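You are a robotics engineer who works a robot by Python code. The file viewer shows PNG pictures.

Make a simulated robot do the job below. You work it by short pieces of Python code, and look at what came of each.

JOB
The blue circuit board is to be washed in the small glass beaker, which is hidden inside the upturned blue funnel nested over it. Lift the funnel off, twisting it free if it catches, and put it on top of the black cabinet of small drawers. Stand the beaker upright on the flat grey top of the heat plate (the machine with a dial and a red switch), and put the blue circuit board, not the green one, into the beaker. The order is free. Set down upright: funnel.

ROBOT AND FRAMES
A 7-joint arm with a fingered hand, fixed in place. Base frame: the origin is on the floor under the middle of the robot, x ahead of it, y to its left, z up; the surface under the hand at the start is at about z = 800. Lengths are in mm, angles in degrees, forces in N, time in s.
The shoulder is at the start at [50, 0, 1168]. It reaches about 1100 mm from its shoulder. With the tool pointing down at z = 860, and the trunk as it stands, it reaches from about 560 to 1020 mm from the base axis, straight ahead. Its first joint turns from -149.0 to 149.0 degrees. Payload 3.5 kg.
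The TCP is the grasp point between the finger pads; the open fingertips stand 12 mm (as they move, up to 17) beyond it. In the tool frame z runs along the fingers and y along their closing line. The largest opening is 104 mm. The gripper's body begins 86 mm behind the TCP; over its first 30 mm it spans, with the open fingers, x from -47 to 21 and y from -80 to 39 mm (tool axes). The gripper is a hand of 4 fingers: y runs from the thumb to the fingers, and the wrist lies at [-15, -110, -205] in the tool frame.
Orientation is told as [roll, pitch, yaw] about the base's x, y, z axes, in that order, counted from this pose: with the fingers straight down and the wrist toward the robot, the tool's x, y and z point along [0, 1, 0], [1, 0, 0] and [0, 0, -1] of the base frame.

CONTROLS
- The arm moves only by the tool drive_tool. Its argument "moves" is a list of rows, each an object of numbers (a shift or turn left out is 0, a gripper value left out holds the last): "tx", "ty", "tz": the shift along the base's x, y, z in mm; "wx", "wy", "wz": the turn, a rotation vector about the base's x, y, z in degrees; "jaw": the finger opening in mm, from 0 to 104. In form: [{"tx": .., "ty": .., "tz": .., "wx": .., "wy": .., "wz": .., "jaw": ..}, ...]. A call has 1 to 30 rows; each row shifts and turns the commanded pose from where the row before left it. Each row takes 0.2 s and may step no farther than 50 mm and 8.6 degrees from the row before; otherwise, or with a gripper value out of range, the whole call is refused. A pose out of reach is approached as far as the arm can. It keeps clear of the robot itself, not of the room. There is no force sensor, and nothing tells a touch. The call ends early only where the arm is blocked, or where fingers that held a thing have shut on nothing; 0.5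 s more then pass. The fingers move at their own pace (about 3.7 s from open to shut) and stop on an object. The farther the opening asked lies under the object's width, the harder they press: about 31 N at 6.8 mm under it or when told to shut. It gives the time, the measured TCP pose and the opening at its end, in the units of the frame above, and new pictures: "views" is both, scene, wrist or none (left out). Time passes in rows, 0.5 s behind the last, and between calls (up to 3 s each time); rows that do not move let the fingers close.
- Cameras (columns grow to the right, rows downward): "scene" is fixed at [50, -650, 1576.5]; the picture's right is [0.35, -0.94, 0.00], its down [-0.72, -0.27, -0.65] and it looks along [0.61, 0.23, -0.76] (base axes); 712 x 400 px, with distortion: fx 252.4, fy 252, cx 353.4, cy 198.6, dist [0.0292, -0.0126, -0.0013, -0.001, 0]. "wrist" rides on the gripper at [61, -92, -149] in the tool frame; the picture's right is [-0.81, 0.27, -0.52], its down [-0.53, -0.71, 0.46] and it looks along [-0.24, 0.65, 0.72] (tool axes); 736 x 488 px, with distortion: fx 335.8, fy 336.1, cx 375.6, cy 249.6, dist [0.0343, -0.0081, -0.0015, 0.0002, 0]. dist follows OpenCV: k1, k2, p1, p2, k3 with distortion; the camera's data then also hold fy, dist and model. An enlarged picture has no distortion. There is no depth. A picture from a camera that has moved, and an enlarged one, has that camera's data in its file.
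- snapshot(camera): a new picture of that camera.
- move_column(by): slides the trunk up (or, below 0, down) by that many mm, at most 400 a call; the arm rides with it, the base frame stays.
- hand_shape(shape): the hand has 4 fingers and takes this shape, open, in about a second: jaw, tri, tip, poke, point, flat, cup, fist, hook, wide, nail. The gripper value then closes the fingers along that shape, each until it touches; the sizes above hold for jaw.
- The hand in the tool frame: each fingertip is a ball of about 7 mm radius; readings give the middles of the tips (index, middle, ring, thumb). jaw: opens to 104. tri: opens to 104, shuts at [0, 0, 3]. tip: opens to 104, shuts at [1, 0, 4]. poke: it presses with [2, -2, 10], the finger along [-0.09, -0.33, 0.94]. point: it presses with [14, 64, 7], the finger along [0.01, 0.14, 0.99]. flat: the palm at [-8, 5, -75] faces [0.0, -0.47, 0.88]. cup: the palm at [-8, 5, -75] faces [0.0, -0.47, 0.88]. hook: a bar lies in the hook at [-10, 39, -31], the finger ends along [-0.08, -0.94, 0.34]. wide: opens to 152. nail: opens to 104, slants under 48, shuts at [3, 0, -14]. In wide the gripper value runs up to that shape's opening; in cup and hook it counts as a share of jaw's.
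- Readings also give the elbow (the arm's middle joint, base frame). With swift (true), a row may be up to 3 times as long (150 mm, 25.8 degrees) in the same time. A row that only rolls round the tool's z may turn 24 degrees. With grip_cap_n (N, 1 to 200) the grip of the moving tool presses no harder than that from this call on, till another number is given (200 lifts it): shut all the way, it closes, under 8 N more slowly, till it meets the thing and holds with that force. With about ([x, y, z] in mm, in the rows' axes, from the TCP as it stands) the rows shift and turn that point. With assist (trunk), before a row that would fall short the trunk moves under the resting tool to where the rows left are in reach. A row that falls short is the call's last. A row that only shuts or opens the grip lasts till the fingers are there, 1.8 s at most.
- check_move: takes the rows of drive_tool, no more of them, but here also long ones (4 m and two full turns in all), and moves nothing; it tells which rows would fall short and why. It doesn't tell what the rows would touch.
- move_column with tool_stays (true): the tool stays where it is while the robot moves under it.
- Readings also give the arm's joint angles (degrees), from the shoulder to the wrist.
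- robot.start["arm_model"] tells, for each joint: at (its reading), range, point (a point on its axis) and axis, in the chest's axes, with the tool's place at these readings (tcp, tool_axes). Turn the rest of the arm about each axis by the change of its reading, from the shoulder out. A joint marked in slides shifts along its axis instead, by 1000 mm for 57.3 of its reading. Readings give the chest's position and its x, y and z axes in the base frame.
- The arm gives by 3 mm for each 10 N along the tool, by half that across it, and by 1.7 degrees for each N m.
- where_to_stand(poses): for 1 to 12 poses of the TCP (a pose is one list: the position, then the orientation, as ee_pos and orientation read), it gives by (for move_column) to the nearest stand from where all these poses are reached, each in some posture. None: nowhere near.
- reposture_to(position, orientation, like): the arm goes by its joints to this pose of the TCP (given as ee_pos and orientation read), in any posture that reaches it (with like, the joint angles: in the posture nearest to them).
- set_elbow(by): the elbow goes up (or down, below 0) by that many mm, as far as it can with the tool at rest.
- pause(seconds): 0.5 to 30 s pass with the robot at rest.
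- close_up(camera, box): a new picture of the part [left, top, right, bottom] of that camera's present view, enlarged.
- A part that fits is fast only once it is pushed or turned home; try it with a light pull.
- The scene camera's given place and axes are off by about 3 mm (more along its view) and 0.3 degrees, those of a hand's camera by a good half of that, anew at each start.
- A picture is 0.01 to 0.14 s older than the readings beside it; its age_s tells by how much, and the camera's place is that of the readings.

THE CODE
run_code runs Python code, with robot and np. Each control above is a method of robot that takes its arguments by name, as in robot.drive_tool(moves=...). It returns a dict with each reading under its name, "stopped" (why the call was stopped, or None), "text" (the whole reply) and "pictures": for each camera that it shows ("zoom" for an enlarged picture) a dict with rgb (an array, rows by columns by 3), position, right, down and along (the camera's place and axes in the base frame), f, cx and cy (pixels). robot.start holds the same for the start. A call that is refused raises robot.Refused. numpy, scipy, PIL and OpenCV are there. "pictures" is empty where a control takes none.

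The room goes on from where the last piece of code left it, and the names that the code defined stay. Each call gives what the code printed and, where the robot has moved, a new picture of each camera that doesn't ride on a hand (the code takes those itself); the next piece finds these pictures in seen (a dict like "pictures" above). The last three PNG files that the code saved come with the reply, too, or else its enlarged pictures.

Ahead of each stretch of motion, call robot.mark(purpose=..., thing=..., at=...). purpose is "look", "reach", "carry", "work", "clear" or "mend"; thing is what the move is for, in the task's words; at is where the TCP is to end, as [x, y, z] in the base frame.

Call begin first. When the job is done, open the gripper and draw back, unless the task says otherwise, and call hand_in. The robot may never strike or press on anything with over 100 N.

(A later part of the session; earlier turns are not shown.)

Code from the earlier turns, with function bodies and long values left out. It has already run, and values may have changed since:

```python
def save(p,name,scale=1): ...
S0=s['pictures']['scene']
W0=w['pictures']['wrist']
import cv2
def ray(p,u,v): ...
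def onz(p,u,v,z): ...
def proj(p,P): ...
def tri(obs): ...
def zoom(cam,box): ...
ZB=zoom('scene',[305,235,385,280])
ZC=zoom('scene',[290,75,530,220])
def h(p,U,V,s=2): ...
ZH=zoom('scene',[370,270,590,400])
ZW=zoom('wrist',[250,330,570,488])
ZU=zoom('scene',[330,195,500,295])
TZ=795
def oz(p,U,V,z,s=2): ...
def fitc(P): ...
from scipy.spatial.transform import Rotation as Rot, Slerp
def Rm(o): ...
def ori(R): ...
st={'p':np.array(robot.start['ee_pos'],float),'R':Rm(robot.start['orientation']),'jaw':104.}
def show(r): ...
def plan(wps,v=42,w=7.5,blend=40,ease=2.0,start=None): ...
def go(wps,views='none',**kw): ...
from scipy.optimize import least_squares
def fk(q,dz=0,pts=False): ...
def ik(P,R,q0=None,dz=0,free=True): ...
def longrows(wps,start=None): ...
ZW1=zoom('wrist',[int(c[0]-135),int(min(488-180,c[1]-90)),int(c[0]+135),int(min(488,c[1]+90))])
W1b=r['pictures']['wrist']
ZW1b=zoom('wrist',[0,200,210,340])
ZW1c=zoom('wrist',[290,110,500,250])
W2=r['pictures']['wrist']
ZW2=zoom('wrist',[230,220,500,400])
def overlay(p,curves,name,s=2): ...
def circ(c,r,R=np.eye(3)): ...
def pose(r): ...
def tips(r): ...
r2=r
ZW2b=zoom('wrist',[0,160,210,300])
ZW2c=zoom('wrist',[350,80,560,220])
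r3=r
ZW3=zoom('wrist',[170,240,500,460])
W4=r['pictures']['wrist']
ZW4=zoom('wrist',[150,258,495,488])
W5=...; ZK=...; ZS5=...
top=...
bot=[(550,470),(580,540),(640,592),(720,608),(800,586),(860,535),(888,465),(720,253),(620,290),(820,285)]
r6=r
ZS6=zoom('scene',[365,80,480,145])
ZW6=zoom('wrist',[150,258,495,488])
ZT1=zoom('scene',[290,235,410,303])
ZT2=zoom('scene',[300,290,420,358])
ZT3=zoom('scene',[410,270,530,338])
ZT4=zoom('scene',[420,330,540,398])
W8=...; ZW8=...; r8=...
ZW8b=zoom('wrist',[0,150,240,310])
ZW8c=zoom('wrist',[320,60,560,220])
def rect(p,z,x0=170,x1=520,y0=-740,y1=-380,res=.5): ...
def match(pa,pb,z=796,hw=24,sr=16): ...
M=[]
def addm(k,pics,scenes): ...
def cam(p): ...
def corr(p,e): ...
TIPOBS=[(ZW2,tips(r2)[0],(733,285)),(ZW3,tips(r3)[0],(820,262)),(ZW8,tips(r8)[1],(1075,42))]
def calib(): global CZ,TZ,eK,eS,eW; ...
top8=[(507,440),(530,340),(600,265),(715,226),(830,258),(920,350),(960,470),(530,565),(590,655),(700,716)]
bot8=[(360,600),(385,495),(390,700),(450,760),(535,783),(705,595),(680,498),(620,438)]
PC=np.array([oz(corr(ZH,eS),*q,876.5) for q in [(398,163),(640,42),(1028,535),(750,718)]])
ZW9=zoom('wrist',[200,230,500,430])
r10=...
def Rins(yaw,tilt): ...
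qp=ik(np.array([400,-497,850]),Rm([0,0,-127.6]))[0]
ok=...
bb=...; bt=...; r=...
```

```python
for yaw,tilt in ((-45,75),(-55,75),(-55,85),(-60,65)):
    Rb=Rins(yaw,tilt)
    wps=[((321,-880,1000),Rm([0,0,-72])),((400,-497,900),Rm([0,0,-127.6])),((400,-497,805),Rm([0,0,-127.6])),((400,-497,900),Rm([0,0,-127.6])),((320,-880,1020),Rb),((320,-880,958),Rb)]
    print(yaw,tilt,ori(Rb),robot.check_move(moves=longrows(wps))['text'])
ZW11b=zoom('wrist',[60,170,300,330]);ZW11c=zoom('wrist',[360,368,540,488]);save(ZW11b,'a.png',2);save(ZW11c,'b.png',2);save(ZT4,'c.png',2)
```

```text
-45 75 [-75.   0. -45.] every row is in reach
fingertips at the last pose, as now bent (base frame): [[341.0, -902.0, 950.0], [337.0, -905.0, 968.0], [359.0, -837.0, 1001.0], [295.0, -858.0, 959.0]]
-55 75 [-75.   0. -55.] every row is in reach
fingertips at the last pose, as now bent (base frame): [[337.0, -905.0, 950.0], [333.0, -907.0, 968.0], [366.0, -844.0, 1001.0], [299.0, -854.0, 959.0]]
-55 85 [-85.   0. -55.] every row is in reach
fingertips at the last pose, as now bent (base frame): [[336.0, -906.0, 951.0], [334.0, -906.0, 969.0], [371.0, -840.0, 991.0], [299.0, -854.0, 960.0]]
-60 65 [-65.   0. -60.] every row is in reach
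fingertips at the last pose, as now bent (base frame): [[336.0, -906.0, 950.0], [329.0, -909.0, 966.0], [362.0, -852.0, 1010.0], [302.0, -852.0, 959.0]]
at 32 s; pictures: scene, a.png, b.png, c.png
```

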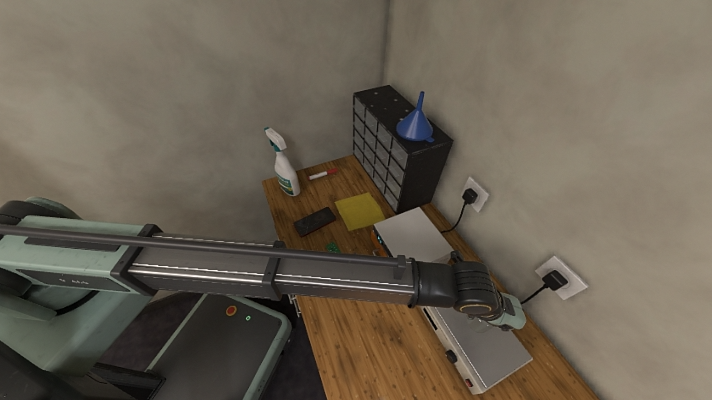

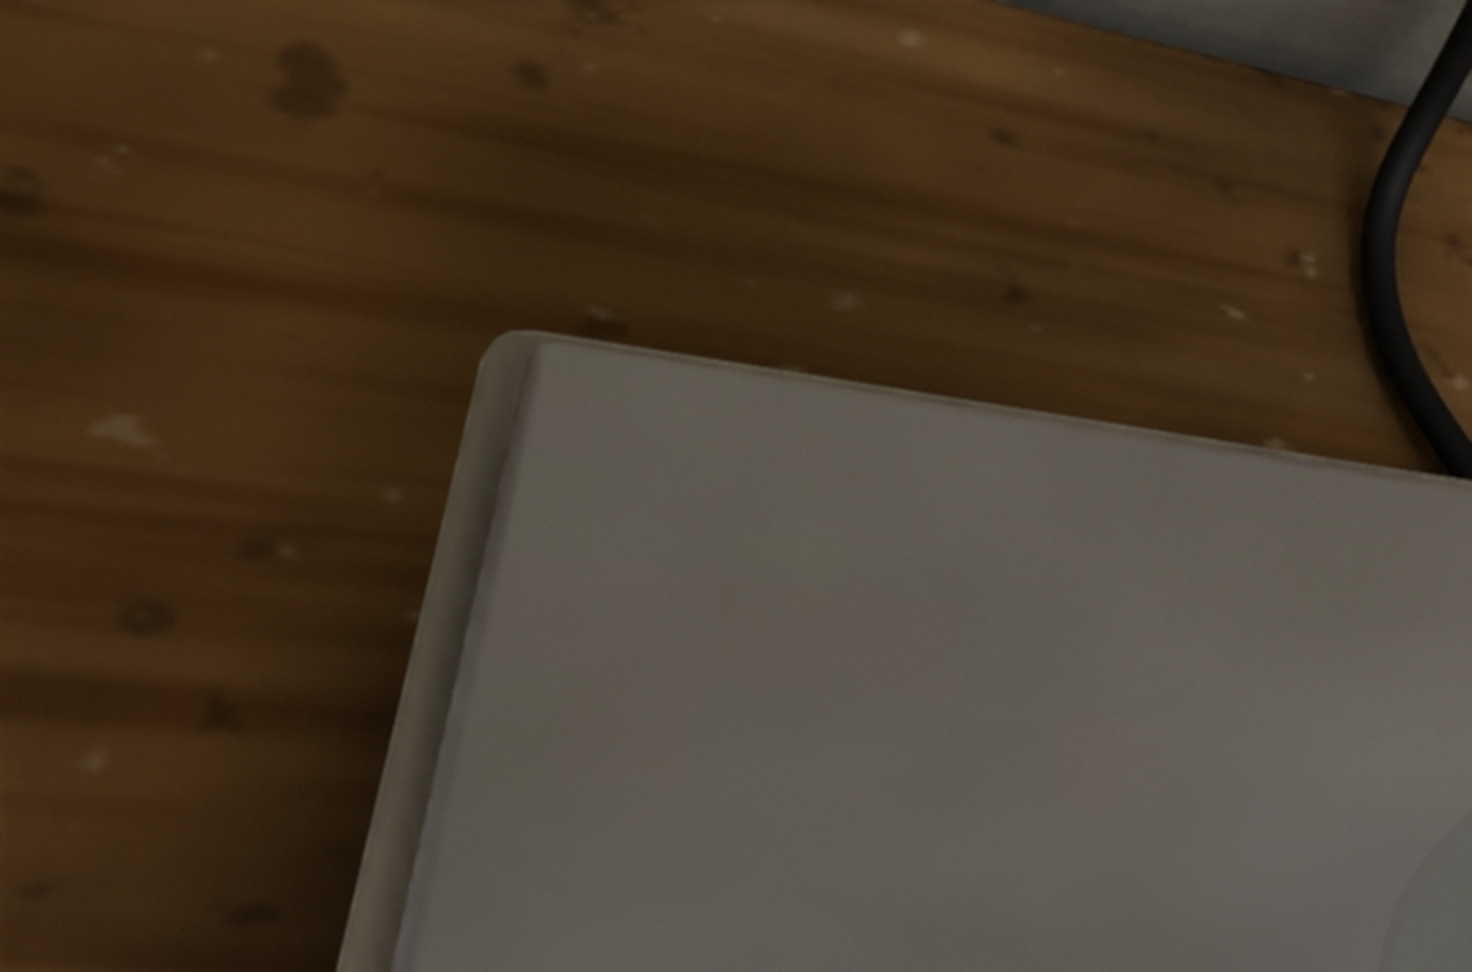

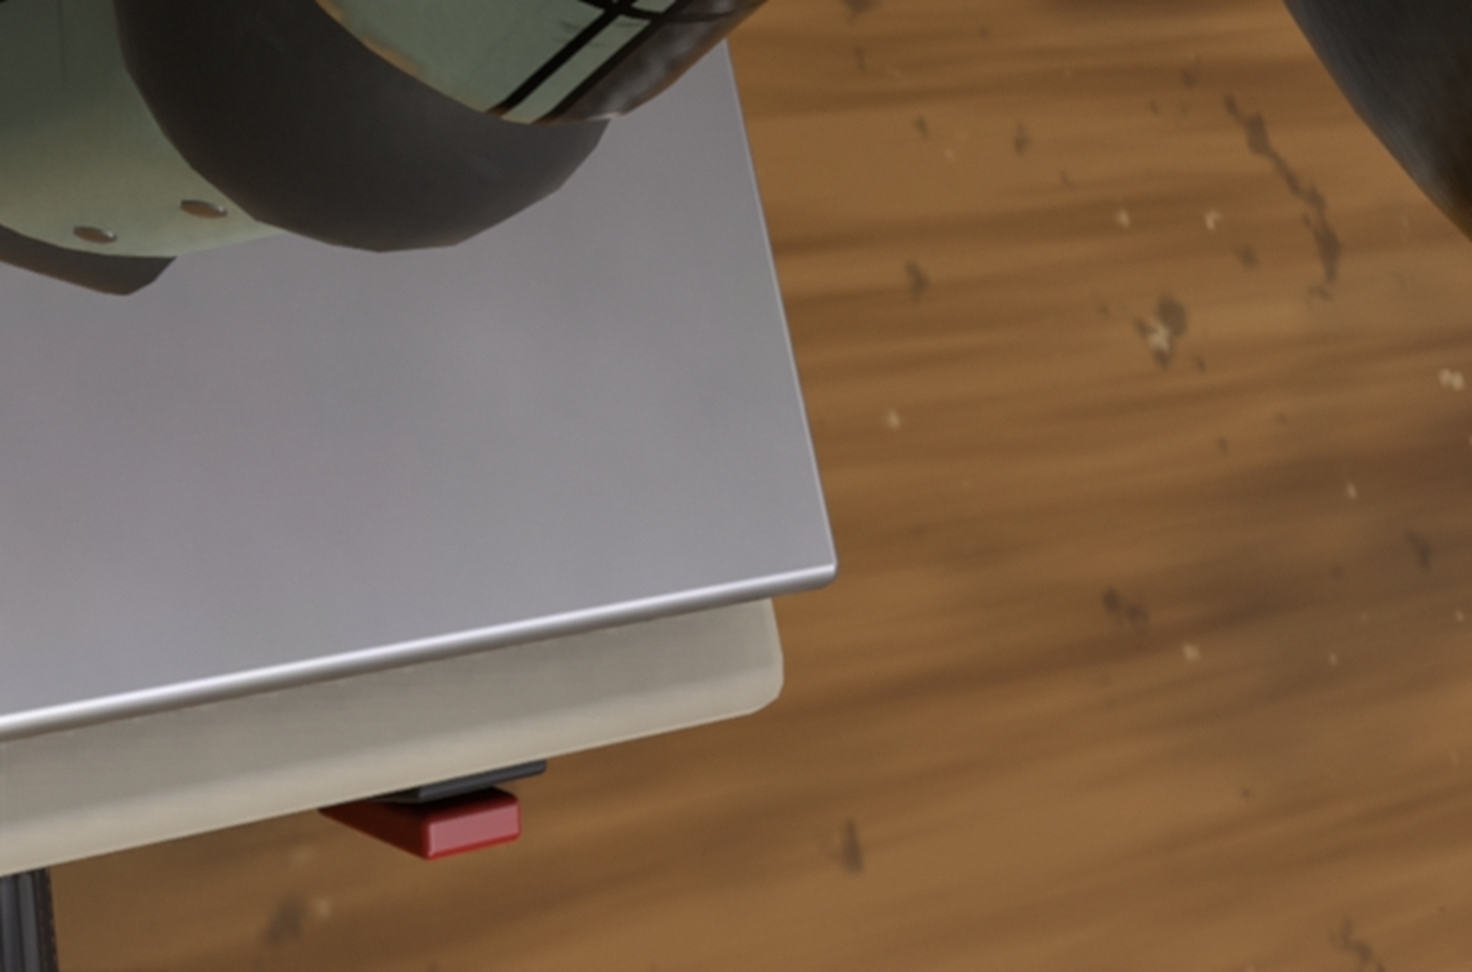

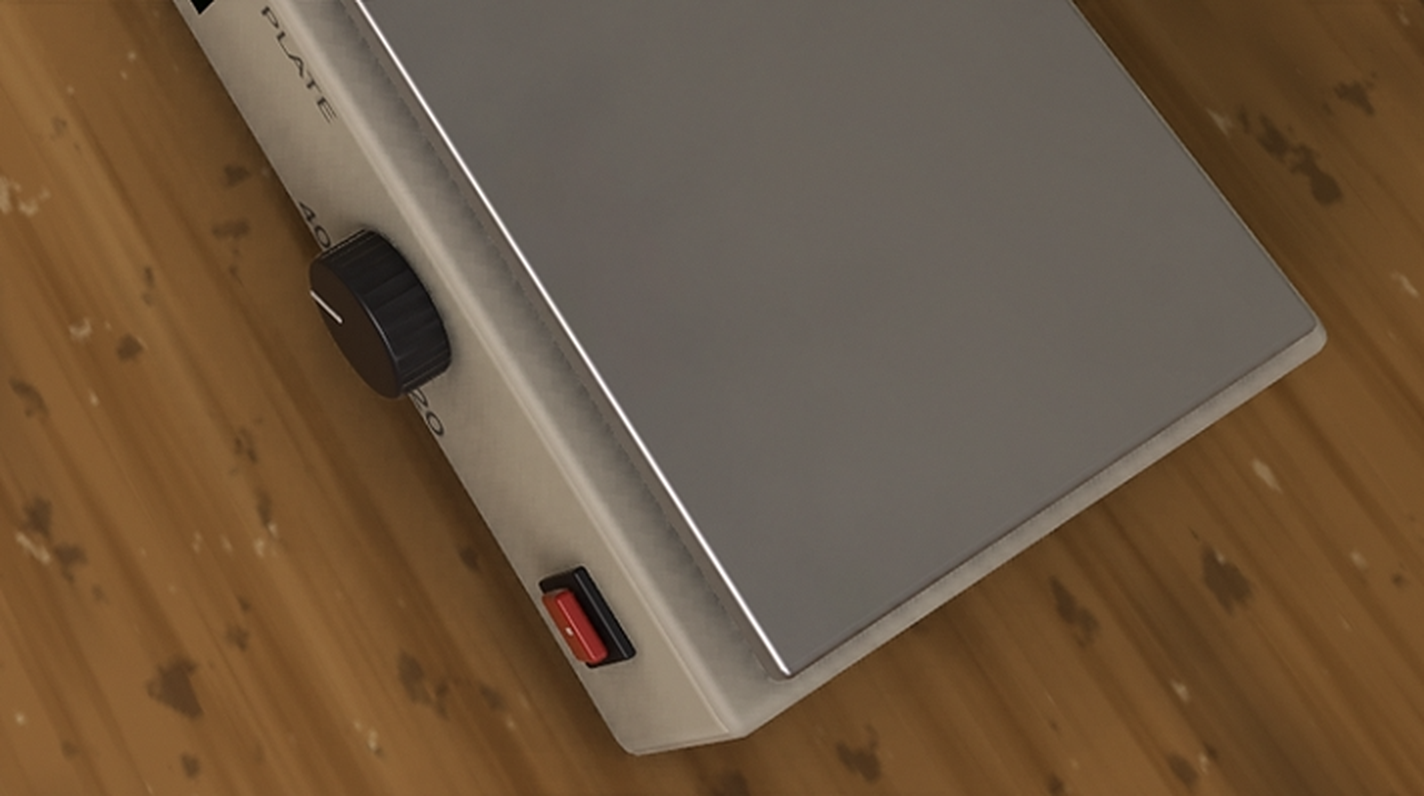

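```python
a=tri([h(corr(ZT4,eS),789,674),h(corr(ZW11c,eW),834,568)]);b=tri([h(corr(ZT3,eS),693,77),h(corr(ZW11b,eW),540,343)]);print(a,b)
PZ=(a[0][2]+b[0][2])/2;print(PZ)
if abs(PZ-876.5)<3.5:
    robot.mark(purpose='carry',thing='small glass beaker',at=[321,-880,928])
    r=go([((321,-880,926.6+(PZ-876.5)/2),None,40)],v=5,ease=1.5,views='wrist');r12=r
    ZW12=zoom('wrist',[200,230,500,430]);p,R=pose(r)
    cv=[(circ(p+R@bt,28.8),'yellow'),(circ(p+R@bb,25.4),'yellow')]
    overlay(corr(ZW12,eW),[(t,'red') for t in tips(r)]+cv,'a.png')
    ZS12=zoom('scene',[440,295,520,340]);save(ZS12,'b.png',2)
```

```text
(array([ 196.8, -910.1,  878.4]), [0.1, 0.1]) (array([ 447.8, -853.1,  877.9]), [0.2, 0.2])
878.1611030345966
stopped : None
clock : 33.6
ee_pos : [322.2, -879.1, 929.4]
orientation : [0.1, 0.0, -71.8]
width : 47.3
fingertips : [[8.8, 29.3, 4.2], [-8.8, 28.9, 4.0], [-24.9, -4.3, -65.5], [0.3, -33.6, 3.2]]
joint angles : [74.0, 87.7, 11.8, 11.8, 1.7, -50.8, -2.7]
elbow : [246.9, -683.5, 1139.8]
trunk travel left (down, up) : [-653.0, 57.0]
aim [ 321.  -880.   927.4] [  0.   0. -72.]
at 34 s; pictures: scene, a.png, b.png
```

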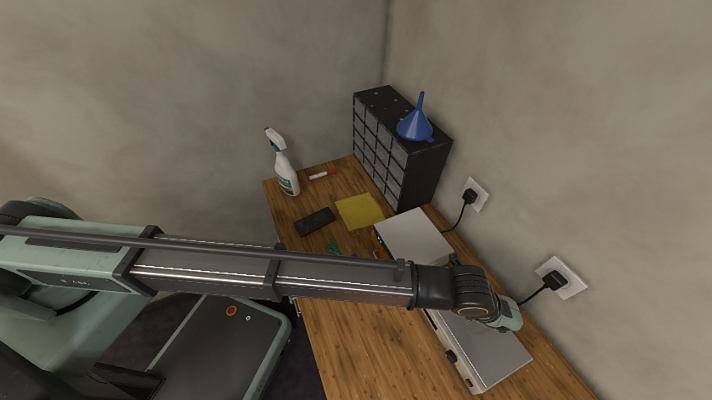

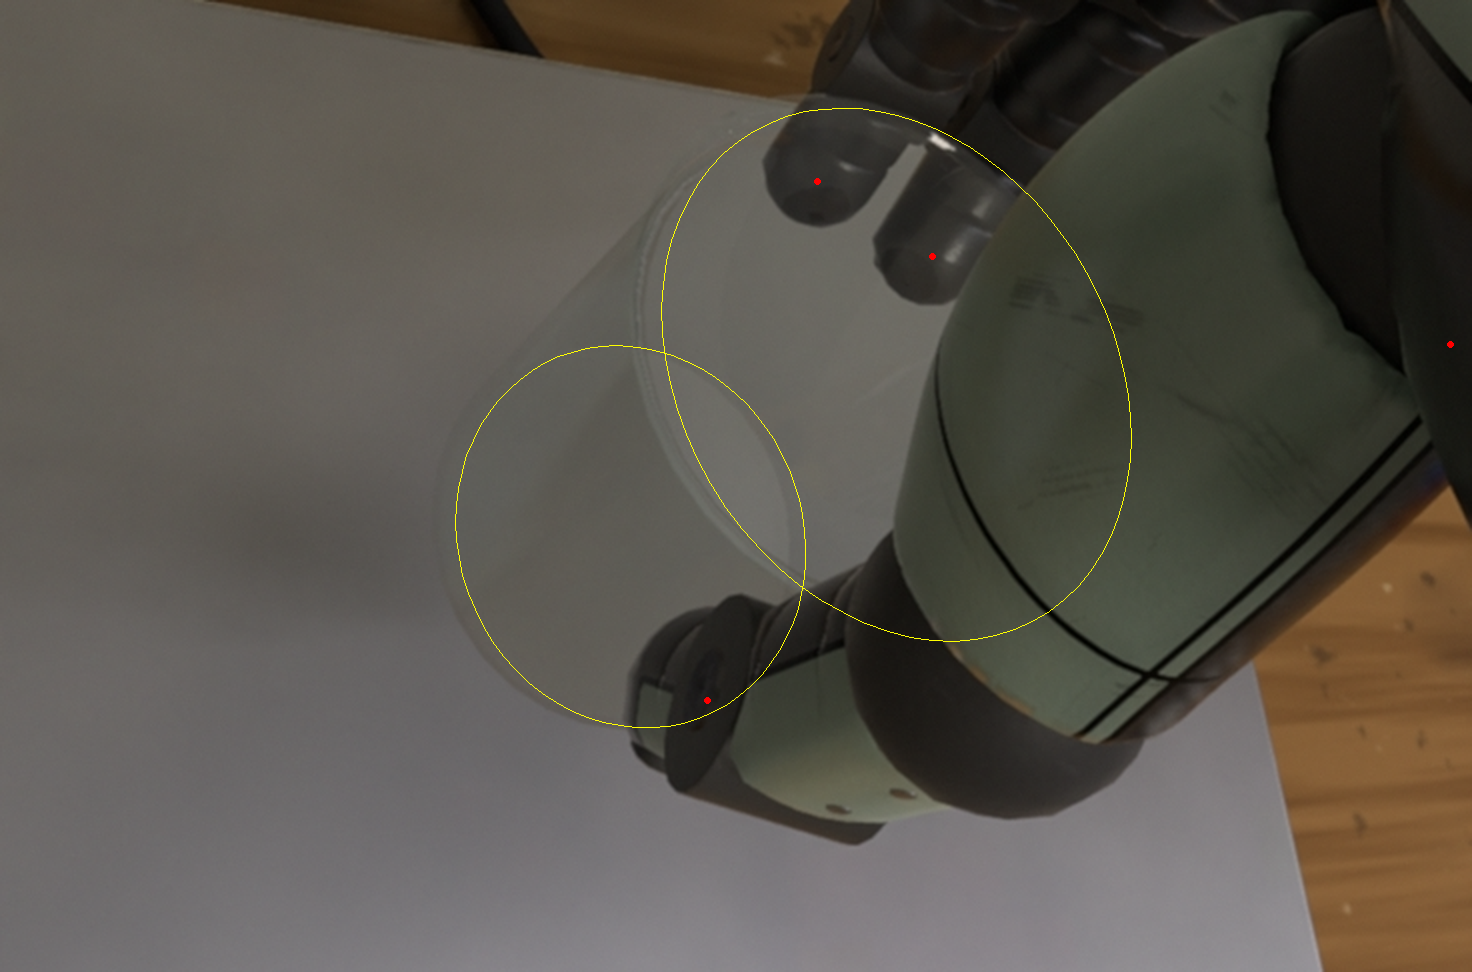

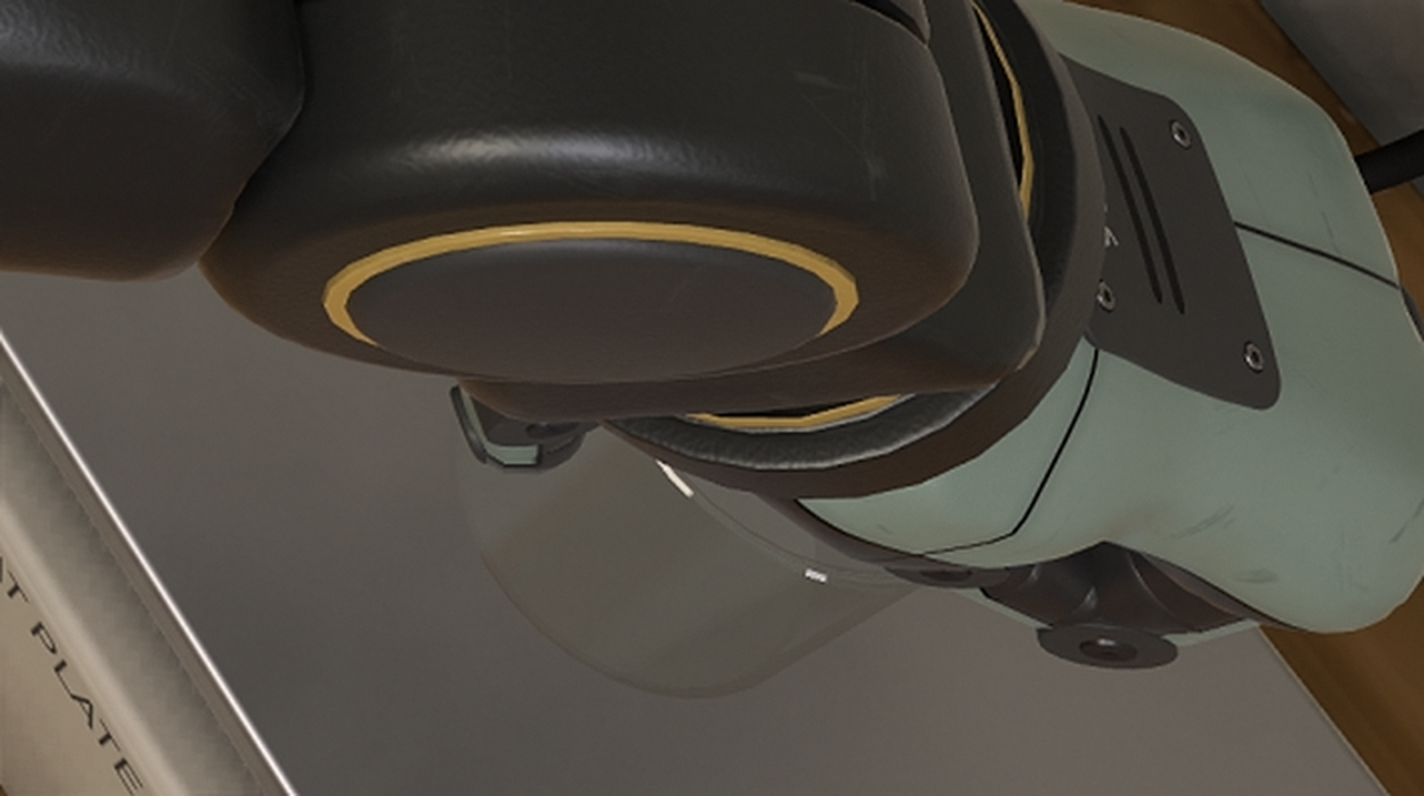

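```python
robot.mark(purpose='clear',thing='small glass beaker',at=[323,-870,990])
r=robot.drive_tool(moves=[{'tz':-1.5},{'jaw':78}],views='wrist');st['jaw']=78;st['p']=st['p']+[0,0,-1.5];show(r);r13=r
ZW13=zoom('wrist',[200,230,500,430]);save(ZW13,'a.png',2)
if r['width']>70:
    r=go([((321,-880,968),None,82),((324,-866,992),Rm([0,0,-74]),86)],v=25,blend=10,ease=1.5,views='both');r14=r
    ZW14=zoom('wrist',[200,230,500,430]);save(ZW14,'b.png',2)
    ZS14=zoom('scene',[440,295,520,340]);save(ZS14,'c.png',2)
```

```text
stopped : None
clock : 35.2
ee_pos : [321.7, -879.8, 928.0]
orientation : [0.1, -0.1, -71.8]
width : 78.5
fingertips : [[9.1, 46.4, 3.5], [-9.5, 44.4, 4.3], [-25.1, -7.0, -57.5], [0.5, -47.1, 3.4]]
joint angles : [74.0, 87.7, 11.8, 11.8, 1.7, -50.7, -2.7]
elbow : [243.1, -681.2, 1138.7]
trunk travel left (down, up) : [-653.0, 57.0]
stopped : None
clock : 36.7
ee_pos : [325.0, -866.4, 992.8]
orientation : [0.2, 0.0, -73.9]
width : 85.8
fingertips : [[9.3, 49.7, 4.2], [-9.1, 50.5, 3.9], [-24.8, -7.4, -56.3], [0.1, -51.0, 2.9]]
joint angles : [73.2, 92.3, 11.4, 11.4, -0.4, -55.2, 1.0]
elbow : [251.7, -665.2, 1194.1]
trunk travel left (down, up) : [-653.0, 57.0]
aim [ 324. -866.  992.] [  0.   0. -74.]
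at 37 s; pictures: scene, a.png, b.png, c.png
```

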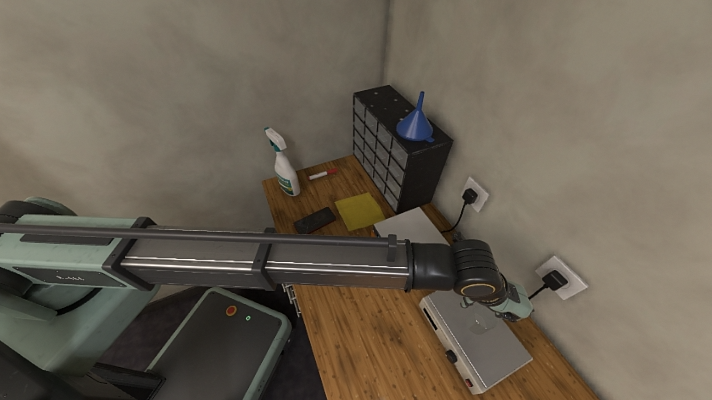

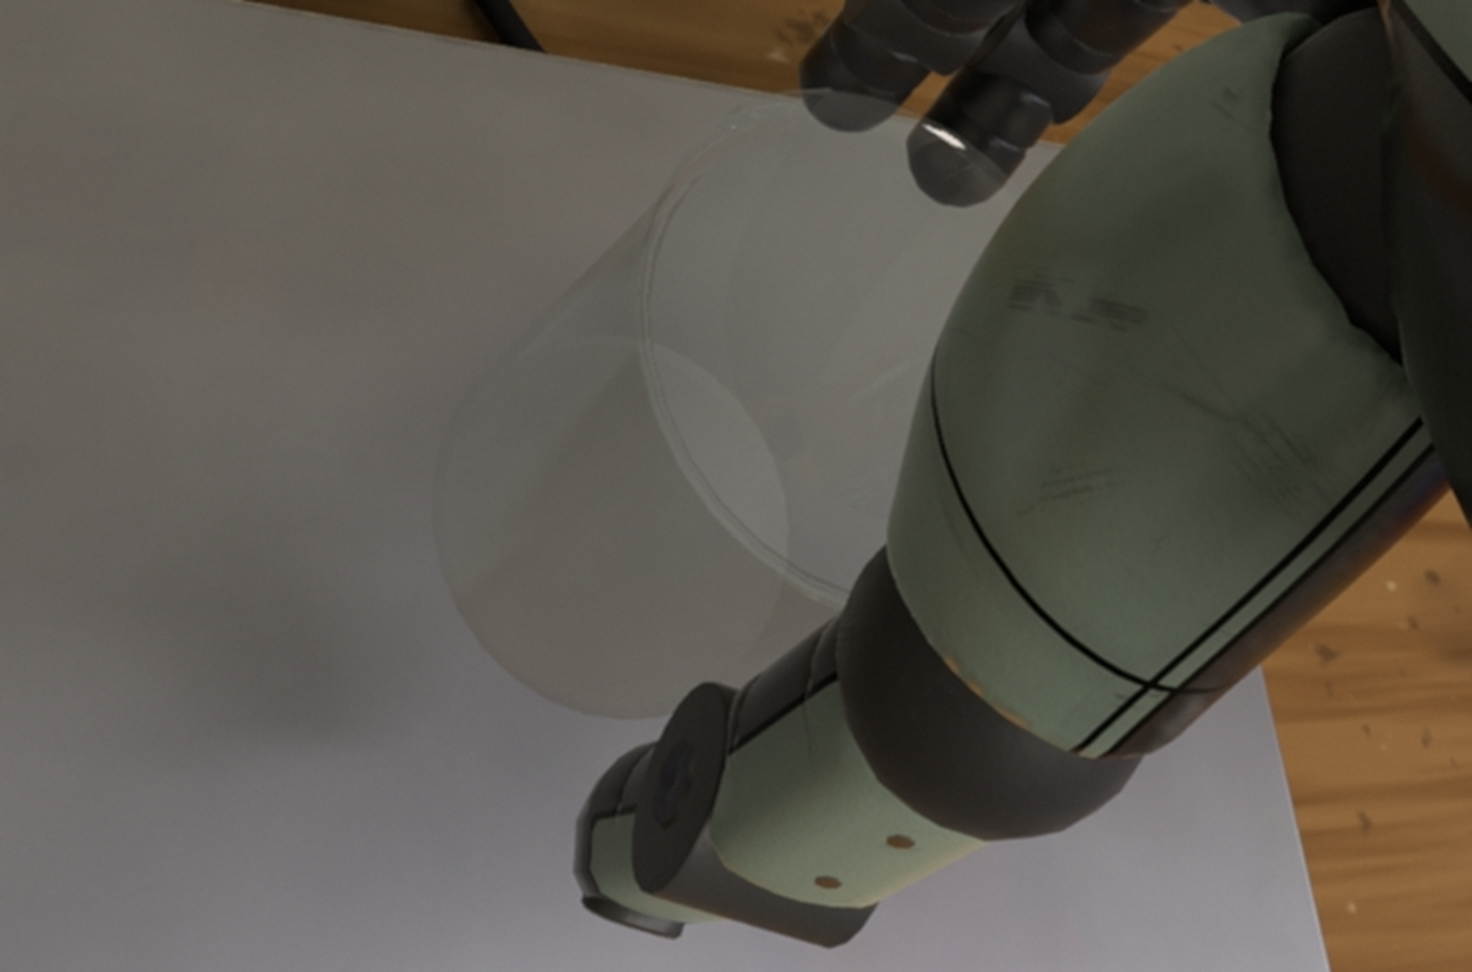

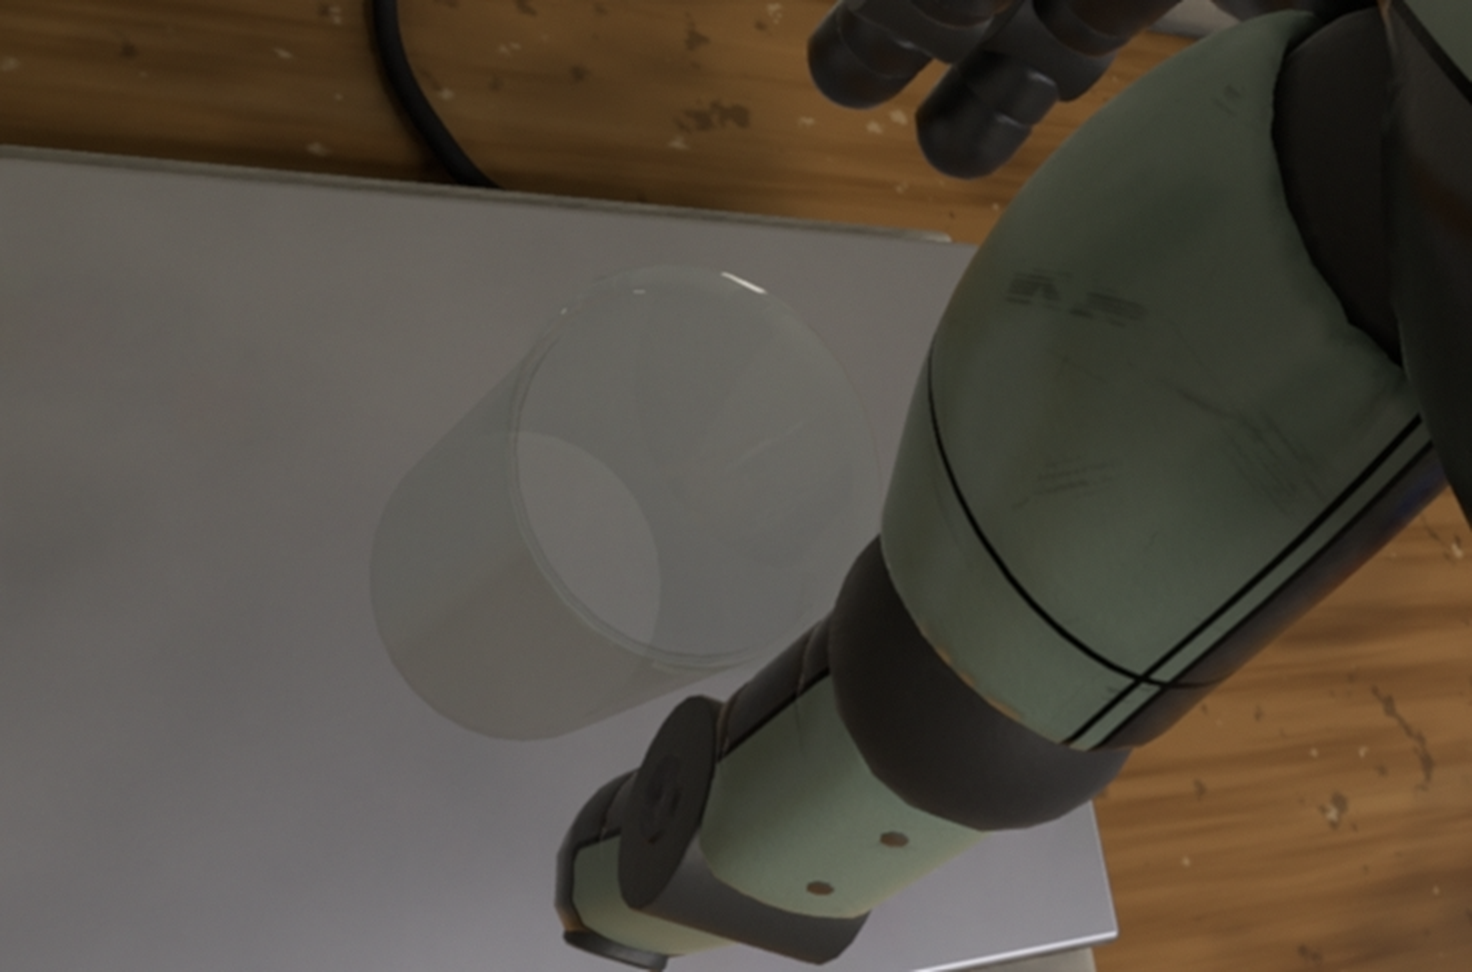

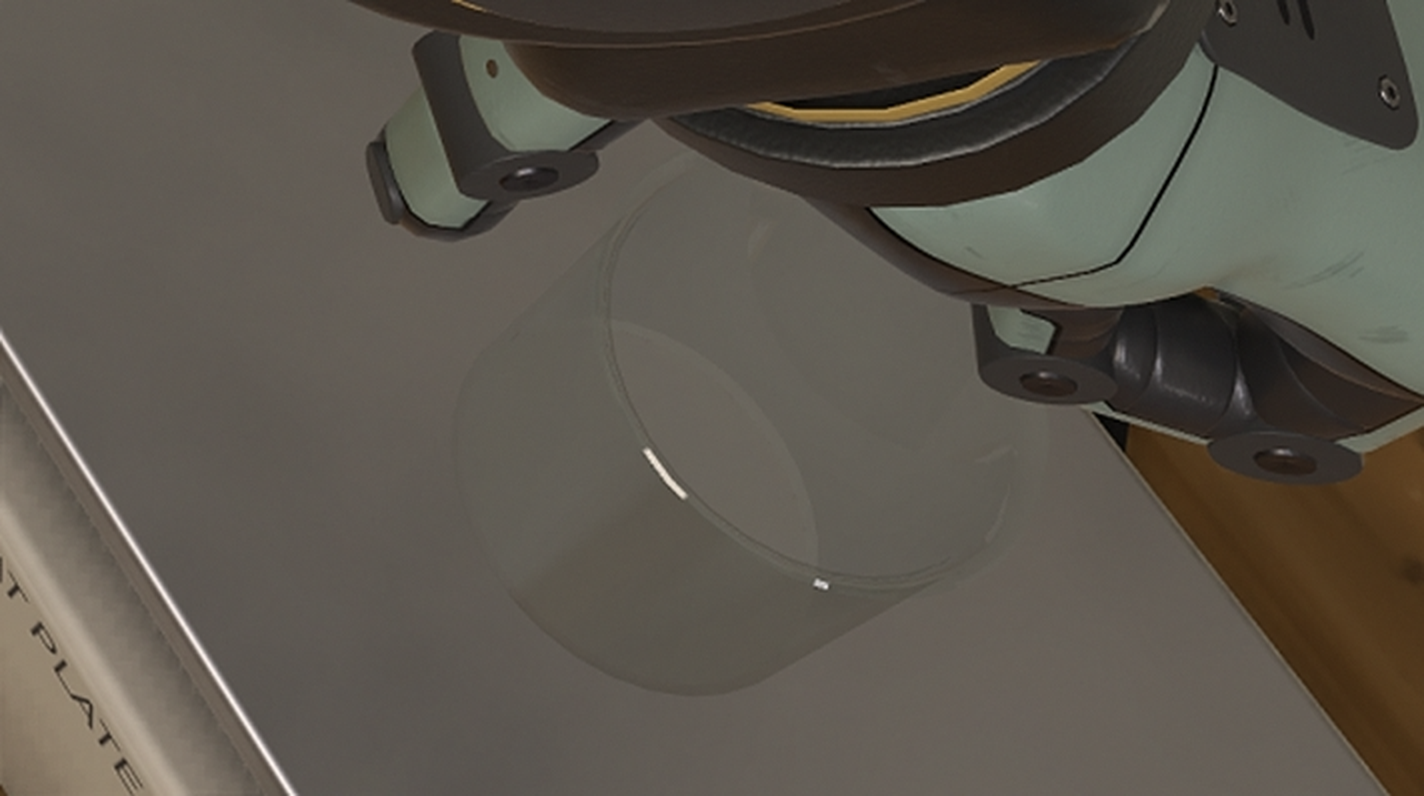

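```python
top14=[(507,440),(530,350),(590,283),(660,264),(760,283),(835,350),(878,450),(530,560),(590,635),(690,672),(760,660)]
bot14=[(370,570),(390,500),(385,650),(440,715),(525,741),(661,580),(635,495),(580,447)]
bots=[(454,440),(470,525),(520,603),(600,668),(700,695),(817,545),(790,455),(720,372),(640,327)]
for z in (944,946,948): print(z,fitc([oz(corr(ZW14,eW),*q,z) for q in top14]))
for z in (877,879,881): print(z,fitc([oz(corr(ZW14,eW),*q,z) for q in bot14]),fitc([oz(corr(ZS14,eS),*q,z) for q in bots]))
BS=[(608,481),(896,318),(978,438),(687,605)];B1=[(951,701),(1084,278),(1317,324),(1214,733)];B2=[(905,709),(1068,237),(1343,307),(1223,761)]
BC=[]
for a,b,c in zip(BS,B1,B2):
    X,e=tri([h(corr(ZB,eS),*a),h(corr(ZW1b,eW+eK[0]),*b),h(corr(ZW2b,eW+eK[1]),*c)]);print(X,e);BC.append(X)
BC=np.array(BC);bc=BC.mean(0);bl=(BC[1]+BC[2]-BC[0]-BC[3])/2;L=np.linalg.norm(bl);bl[2]=0;bl/=np.linalg.norm(bl);byaw=np.degrees(np.arctan2(bl[1],bl[0]))-90
print(bc,L,np.linalg.norm(BC[0]-BC[3]),np.linalg.norm(BC[1]-BC[2]),byaw)
gp=bc-bl*(16+3)
robot.mark(purpose='reach',thing='blue circuit board',at=[float(gp[0]),float(gp[1]),803])
r=robot.hand_shape(shape='nail');show(r);st['jaw']=104.
wps=[((365,-620,965),Rm([0,0,-112]),54),((gp[0],gp[1],885),Rm([0,0,byaw]),41),((gp[0],gp[1],838),None,41)]
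rows,_=plan(wps,v=40,blend=35);c=robot.check_move(moves=rows)['text'];print(len(rows),c)
if 'every row' in c:
    r=go(wps,v=40,blend=35,views='both');r15=r;W15=r['pictures']['wrist'];save(W15,'a.png',2)
    ZW15=zoom('wrist',[230,230,470,390]);overlay(corr(ZW15,eW),[(t,'red') for t in tips(r)]+[(BC[[0,1,2,3,0]],'yellow')],'b.png')
    ZS15=zoom('scene',[295,220,395,280]);overlay(corr(ZS15,eS),[(t,'red') for t in tips(r)]+[(BC[[0,1,2,3,0]],'yellow')],'c.png')
```

```text
944 (array([ 324.8, -879.9]), np.float64(28.995006556306453), np.float64(1.0664140461778793))
946 (array([ 325.1, -878.7]), np.float64(28.70302264563534), np.float64(1.0556751024613469))
948 (array([ 325.5, -877.5]), np.float64(28.41103873495273), np.float64(1.0449361587308452))
877 (array([ 324.9, -879.4]), np.float64(25.73729014121245), np.float64(0.27095020298679984)) (array([ 325.8, -880.4]), np.float64(25.168780754634053), np.float64(0.3308638266630979))
879 (array([ 325.1, -878.5]), np.float64(25.54349026467865), np.float64(0.26890996817129675)) (array([ 325. , -879.7]), np.float64(25.096812553543714), np.float64(0.3299177468989356))
881 (array([ 325.4, -877.6]), np.float64(25.349690388200404), np.float64(0.26686973329925223)) (array([ 324.2, -879.1]), np.float64(25.02484435246765), np.float64(0.32897166711948245))
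[ 390.7 -472.9  800.9] [0.1, 0.2, 0.1]
[ 441.2 -511.9  801.5] [0.3, 0.2, 0.1]
[ 422.8 -535.2  802.3] [0.2, 0.2, 0.1]
[ 372.3 -496.3  802.3] [0.3, 0.2, 0.1]
[ 406.8 -504.1  801.7] 63.73483815901257 29.801199801910382 29.744508591815457 -127.63732225901114
stopped : None
clock : 37.6
ee_pos : [324.5, -866.4, 992.9]
orientation : [0.2, 0.0, -73.9]
width : 92.8
fingertips : [[0.1, 58.1, 2.3], [-9.1, -4.6, -46.0], [-24.8, -7.4, -56.3], [0.6, -60.7, 2.6]]
joint angles : [73.2, 92.3, 11.4, 11.4, -0.4, -55.3, 1.0]
elbow : [251.1, -669.7, 1196.7]
trunk travel left (down, up) : [-653.0, 57.0]
14 every row is in reach
fingertips at the last pose, as now bent (base frame): [[357.0, -539.0, 838.0], [388.0, -484.0, 886.0], [377.0, -472.0, 896.0], [429.0, -445.0, 838.0]]
stopped : None
clock : 41.9
ee_pos : [393.1, -493.4, 839.6]
orientation : [0.0, 0.1, -127.9]
width : 41.2
fingertips : [[1.0, 26.9, -13.9], [-9.0, -3.9, -47.0], [-24.5, -7.8, -55.2], [2.1, -28.3, -15.3]]
joint angles : [44.8, 77.7, 5.0, 5.0, -37.9, -76.1, 91.8]
elbow : [384.4, -327.9, 1067.4]
trunk travel left (down, up) : [-653.0, 57.0]
aim [ 391.7 -492.5  838. ] [   0.     0.  -127.6]
at 42 s; pictures: scene, a.png, b.png, c.png
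```

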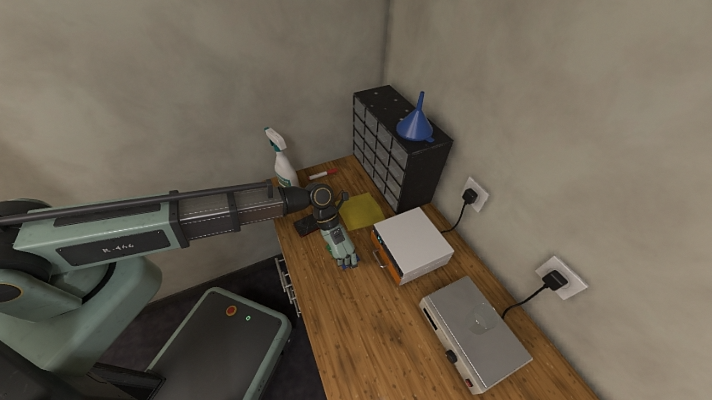

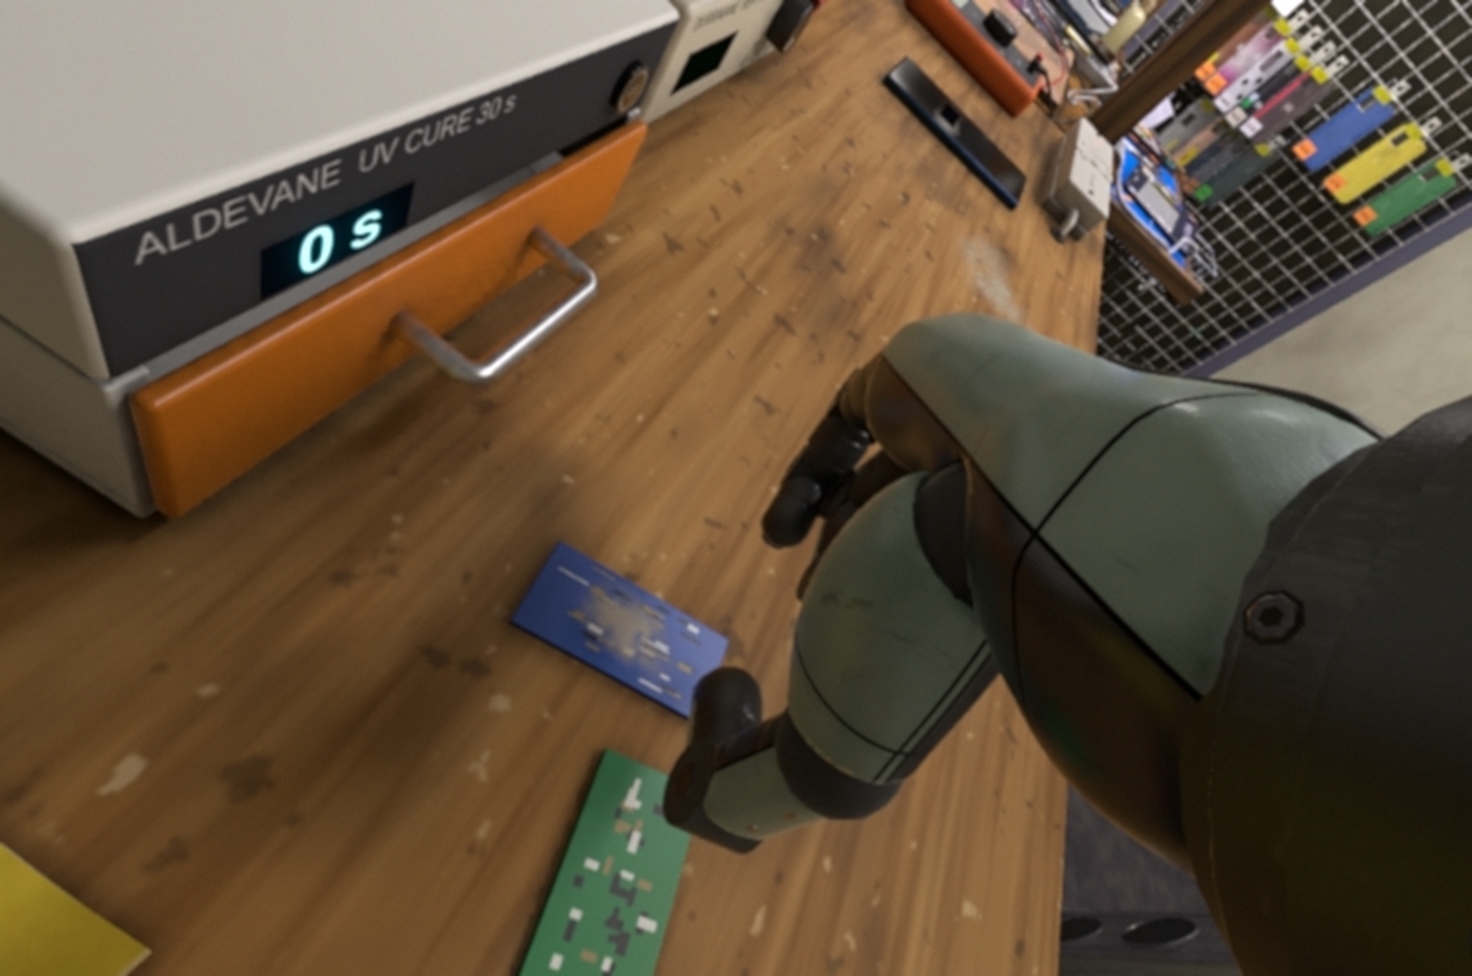

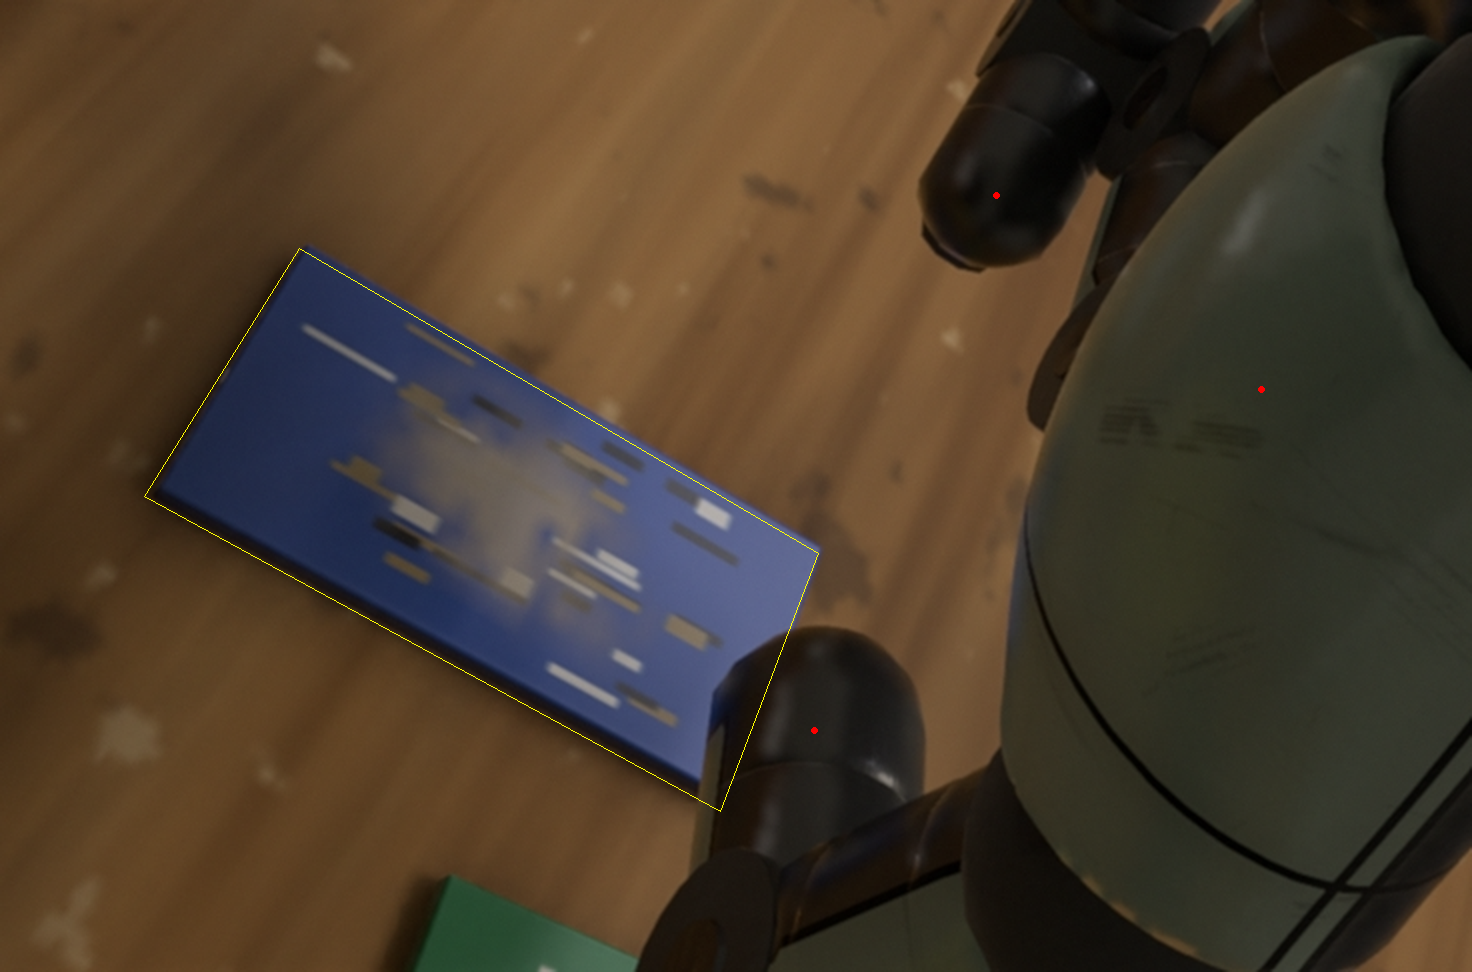

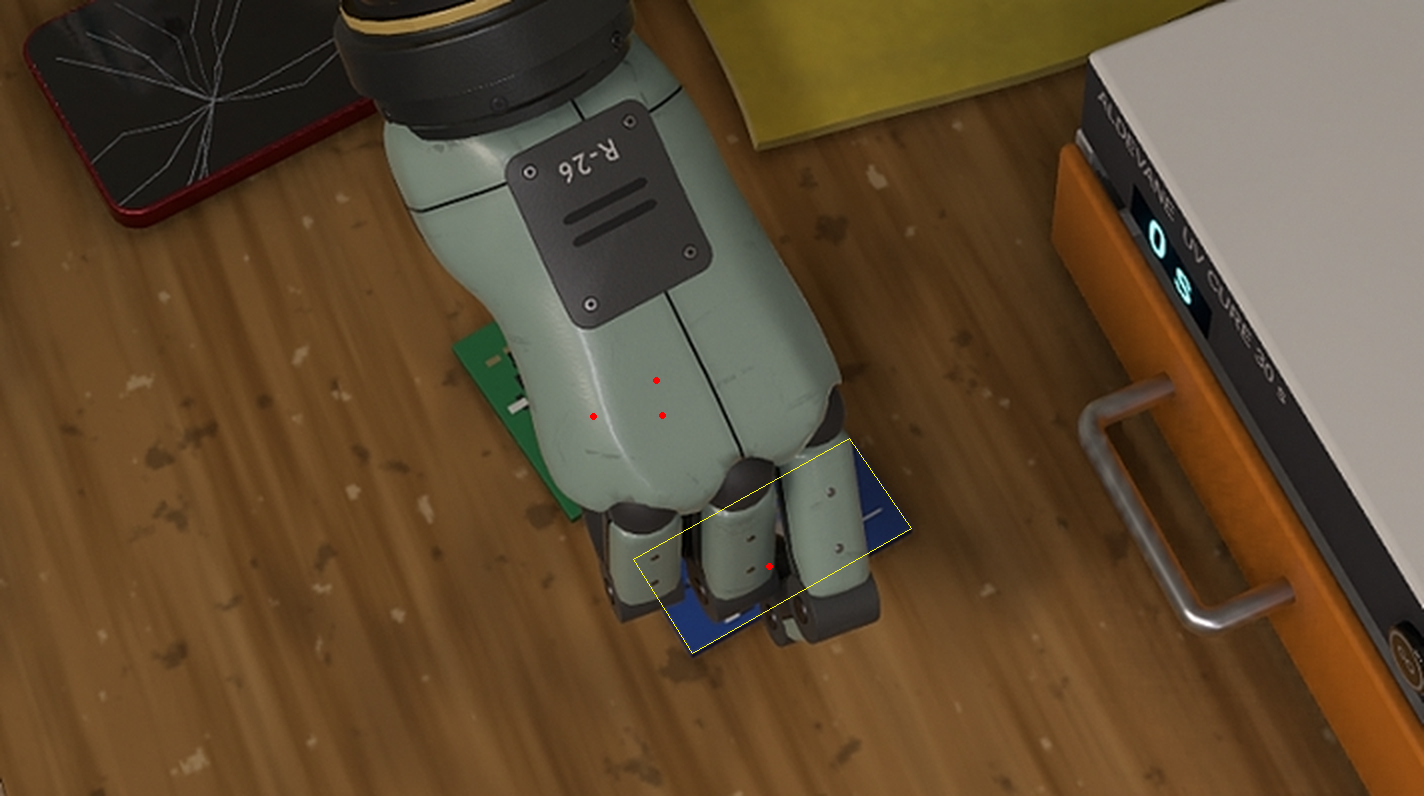

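```python
ZW15b=zoom('wrist',[270,300,450,440]);save(ZW15b,'a.png',2)
addm(6,[ZW15,W15],[ZT1,ZT2]);addm(7,[ZW9],[ZT1,ZT2])
TIPOBS.append((ZW15,tips(r15)[0],(995,193)));TIPOBS.append((ZW15,tips(r15)[3],(822,728)))
calib()
p,R=pose(r15)
def ontool(pic,U,V,r,ax,val):
    p,R=pose(r);o,d=ray(*h(corr(pic,eW),U,V));o=R.T@(o-p);d=R.T@d;return o+d*(val-o[ax])/d[ax]
for x in (8,10,12,14): print(x,ontool(W15,680,785,r15,0,x),ontool(ZW3,818,437,r3,0,x),ontool(ZW13,676,780,r13,0,x))
p6,R6=pose(r6);X,e=tri([h(corr(ZS6,eS),643,193),h(corr(ZW6,eW),868,338)]);print(R6.T@(X-p6),e)
BC=[]
for i,(a,b,c) in enumerate(zip(BS,B1,B2)):
    ob=[h(corr(ZB,eS),*a),h(corr(ZW1b,eW+eK[0]),*b),h(corr(ZW2b,eW+eK[1]),*c)]
    if i: ob.append(h(corr(ZW15,eW+eK[6]),*[None,(158,485),(306,243),(820,547)][i]))
    X,e=tri(ob);print(X,e,R.T@(X-p));BC.append(X)
BC=np.array(BC)
print('wrist only',[R.T@(oz(corr(ZW15,eW),*q,TZ+1.8)-p) for q in [(158,485),(306,243),(820,547),(450,876)]])
```

```text
6 1; 6 0; 6 15; 6 16; 7 3; 7 2; 
S [-0.6   0.15  0.03  0.08  0.02 -0.2 ] W [ 0.64  1.62  0.   -0.03  0.29 -0.13] TZ 799.2861807243702 1.075197278581039 CZ 1100.571603286944 
 [[-0.4  -0.37  0.31  0.03 -0.02 -0.05]
 [ 0.07  0.44  0.36 -0.09  0.    0.01]
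 [ 0.    0.29  0.56  0.    0.02 -0.04]
 [ 0.68 -0.16 -0.87 -0.02  0.04  0.06]
 [ 0.14 -0.01  0.31  0.01  0.02 -0.01]
 [-0.14 -0.    0.22  0.01 -0.02 -0.01]
 [ 0.09  0.34 -1.53  0.03  0.02  0.01]
 [ 0.32  0.31  0.05 -0.01  0.01 -0.01]] res 0.11436064641938515
8 [  8.  -51.4 -20.6] [  8.  -24.  -13.2] [  8.  -49.5 -17.6]
10 [ 10.  -53.  -25.6] [ 10.  -26.6 -18.3] [ 10.  -51.2 -22.7]
12 [ 12.  -54.6 -30.5] [ 12.  -29.2 -23.5] [ 12.  -52.8 -27.7]
14 [ 14.  -56.2 -35.5] [ 14.  -31.8 -28.7] [ 14.  -54.5 -32.8]
[  4.7 -15.5  -8.4] [3.9, 3.9]
[ 390.3 -472.8  800.9] [0.1, 0.2, 0.0] [-14.8 -14.4  38.7]
[ 440.6 -511.8  801.8] [0.3, 0.2, 0.1, 0.1] [ 48.8 -14.6  37.8]
[ 422.4 -535.1  802.2] [0.2, 0.2, 0.1, 0.1] [48.8 15.  37.4]
[ 372.  -496.2  802.2] [0.3, 0.3, 0.0, 0.2] [-15.   15.2  37.4]
wrist only [array([ 48.7, -13.6,  38.5]), array([48.7, 16. , 38.5]), array([-15.2,  16.2,  38.5]), array([  8.3, -32.5,  38.6])]
at 42 s; pictures: a.png
```

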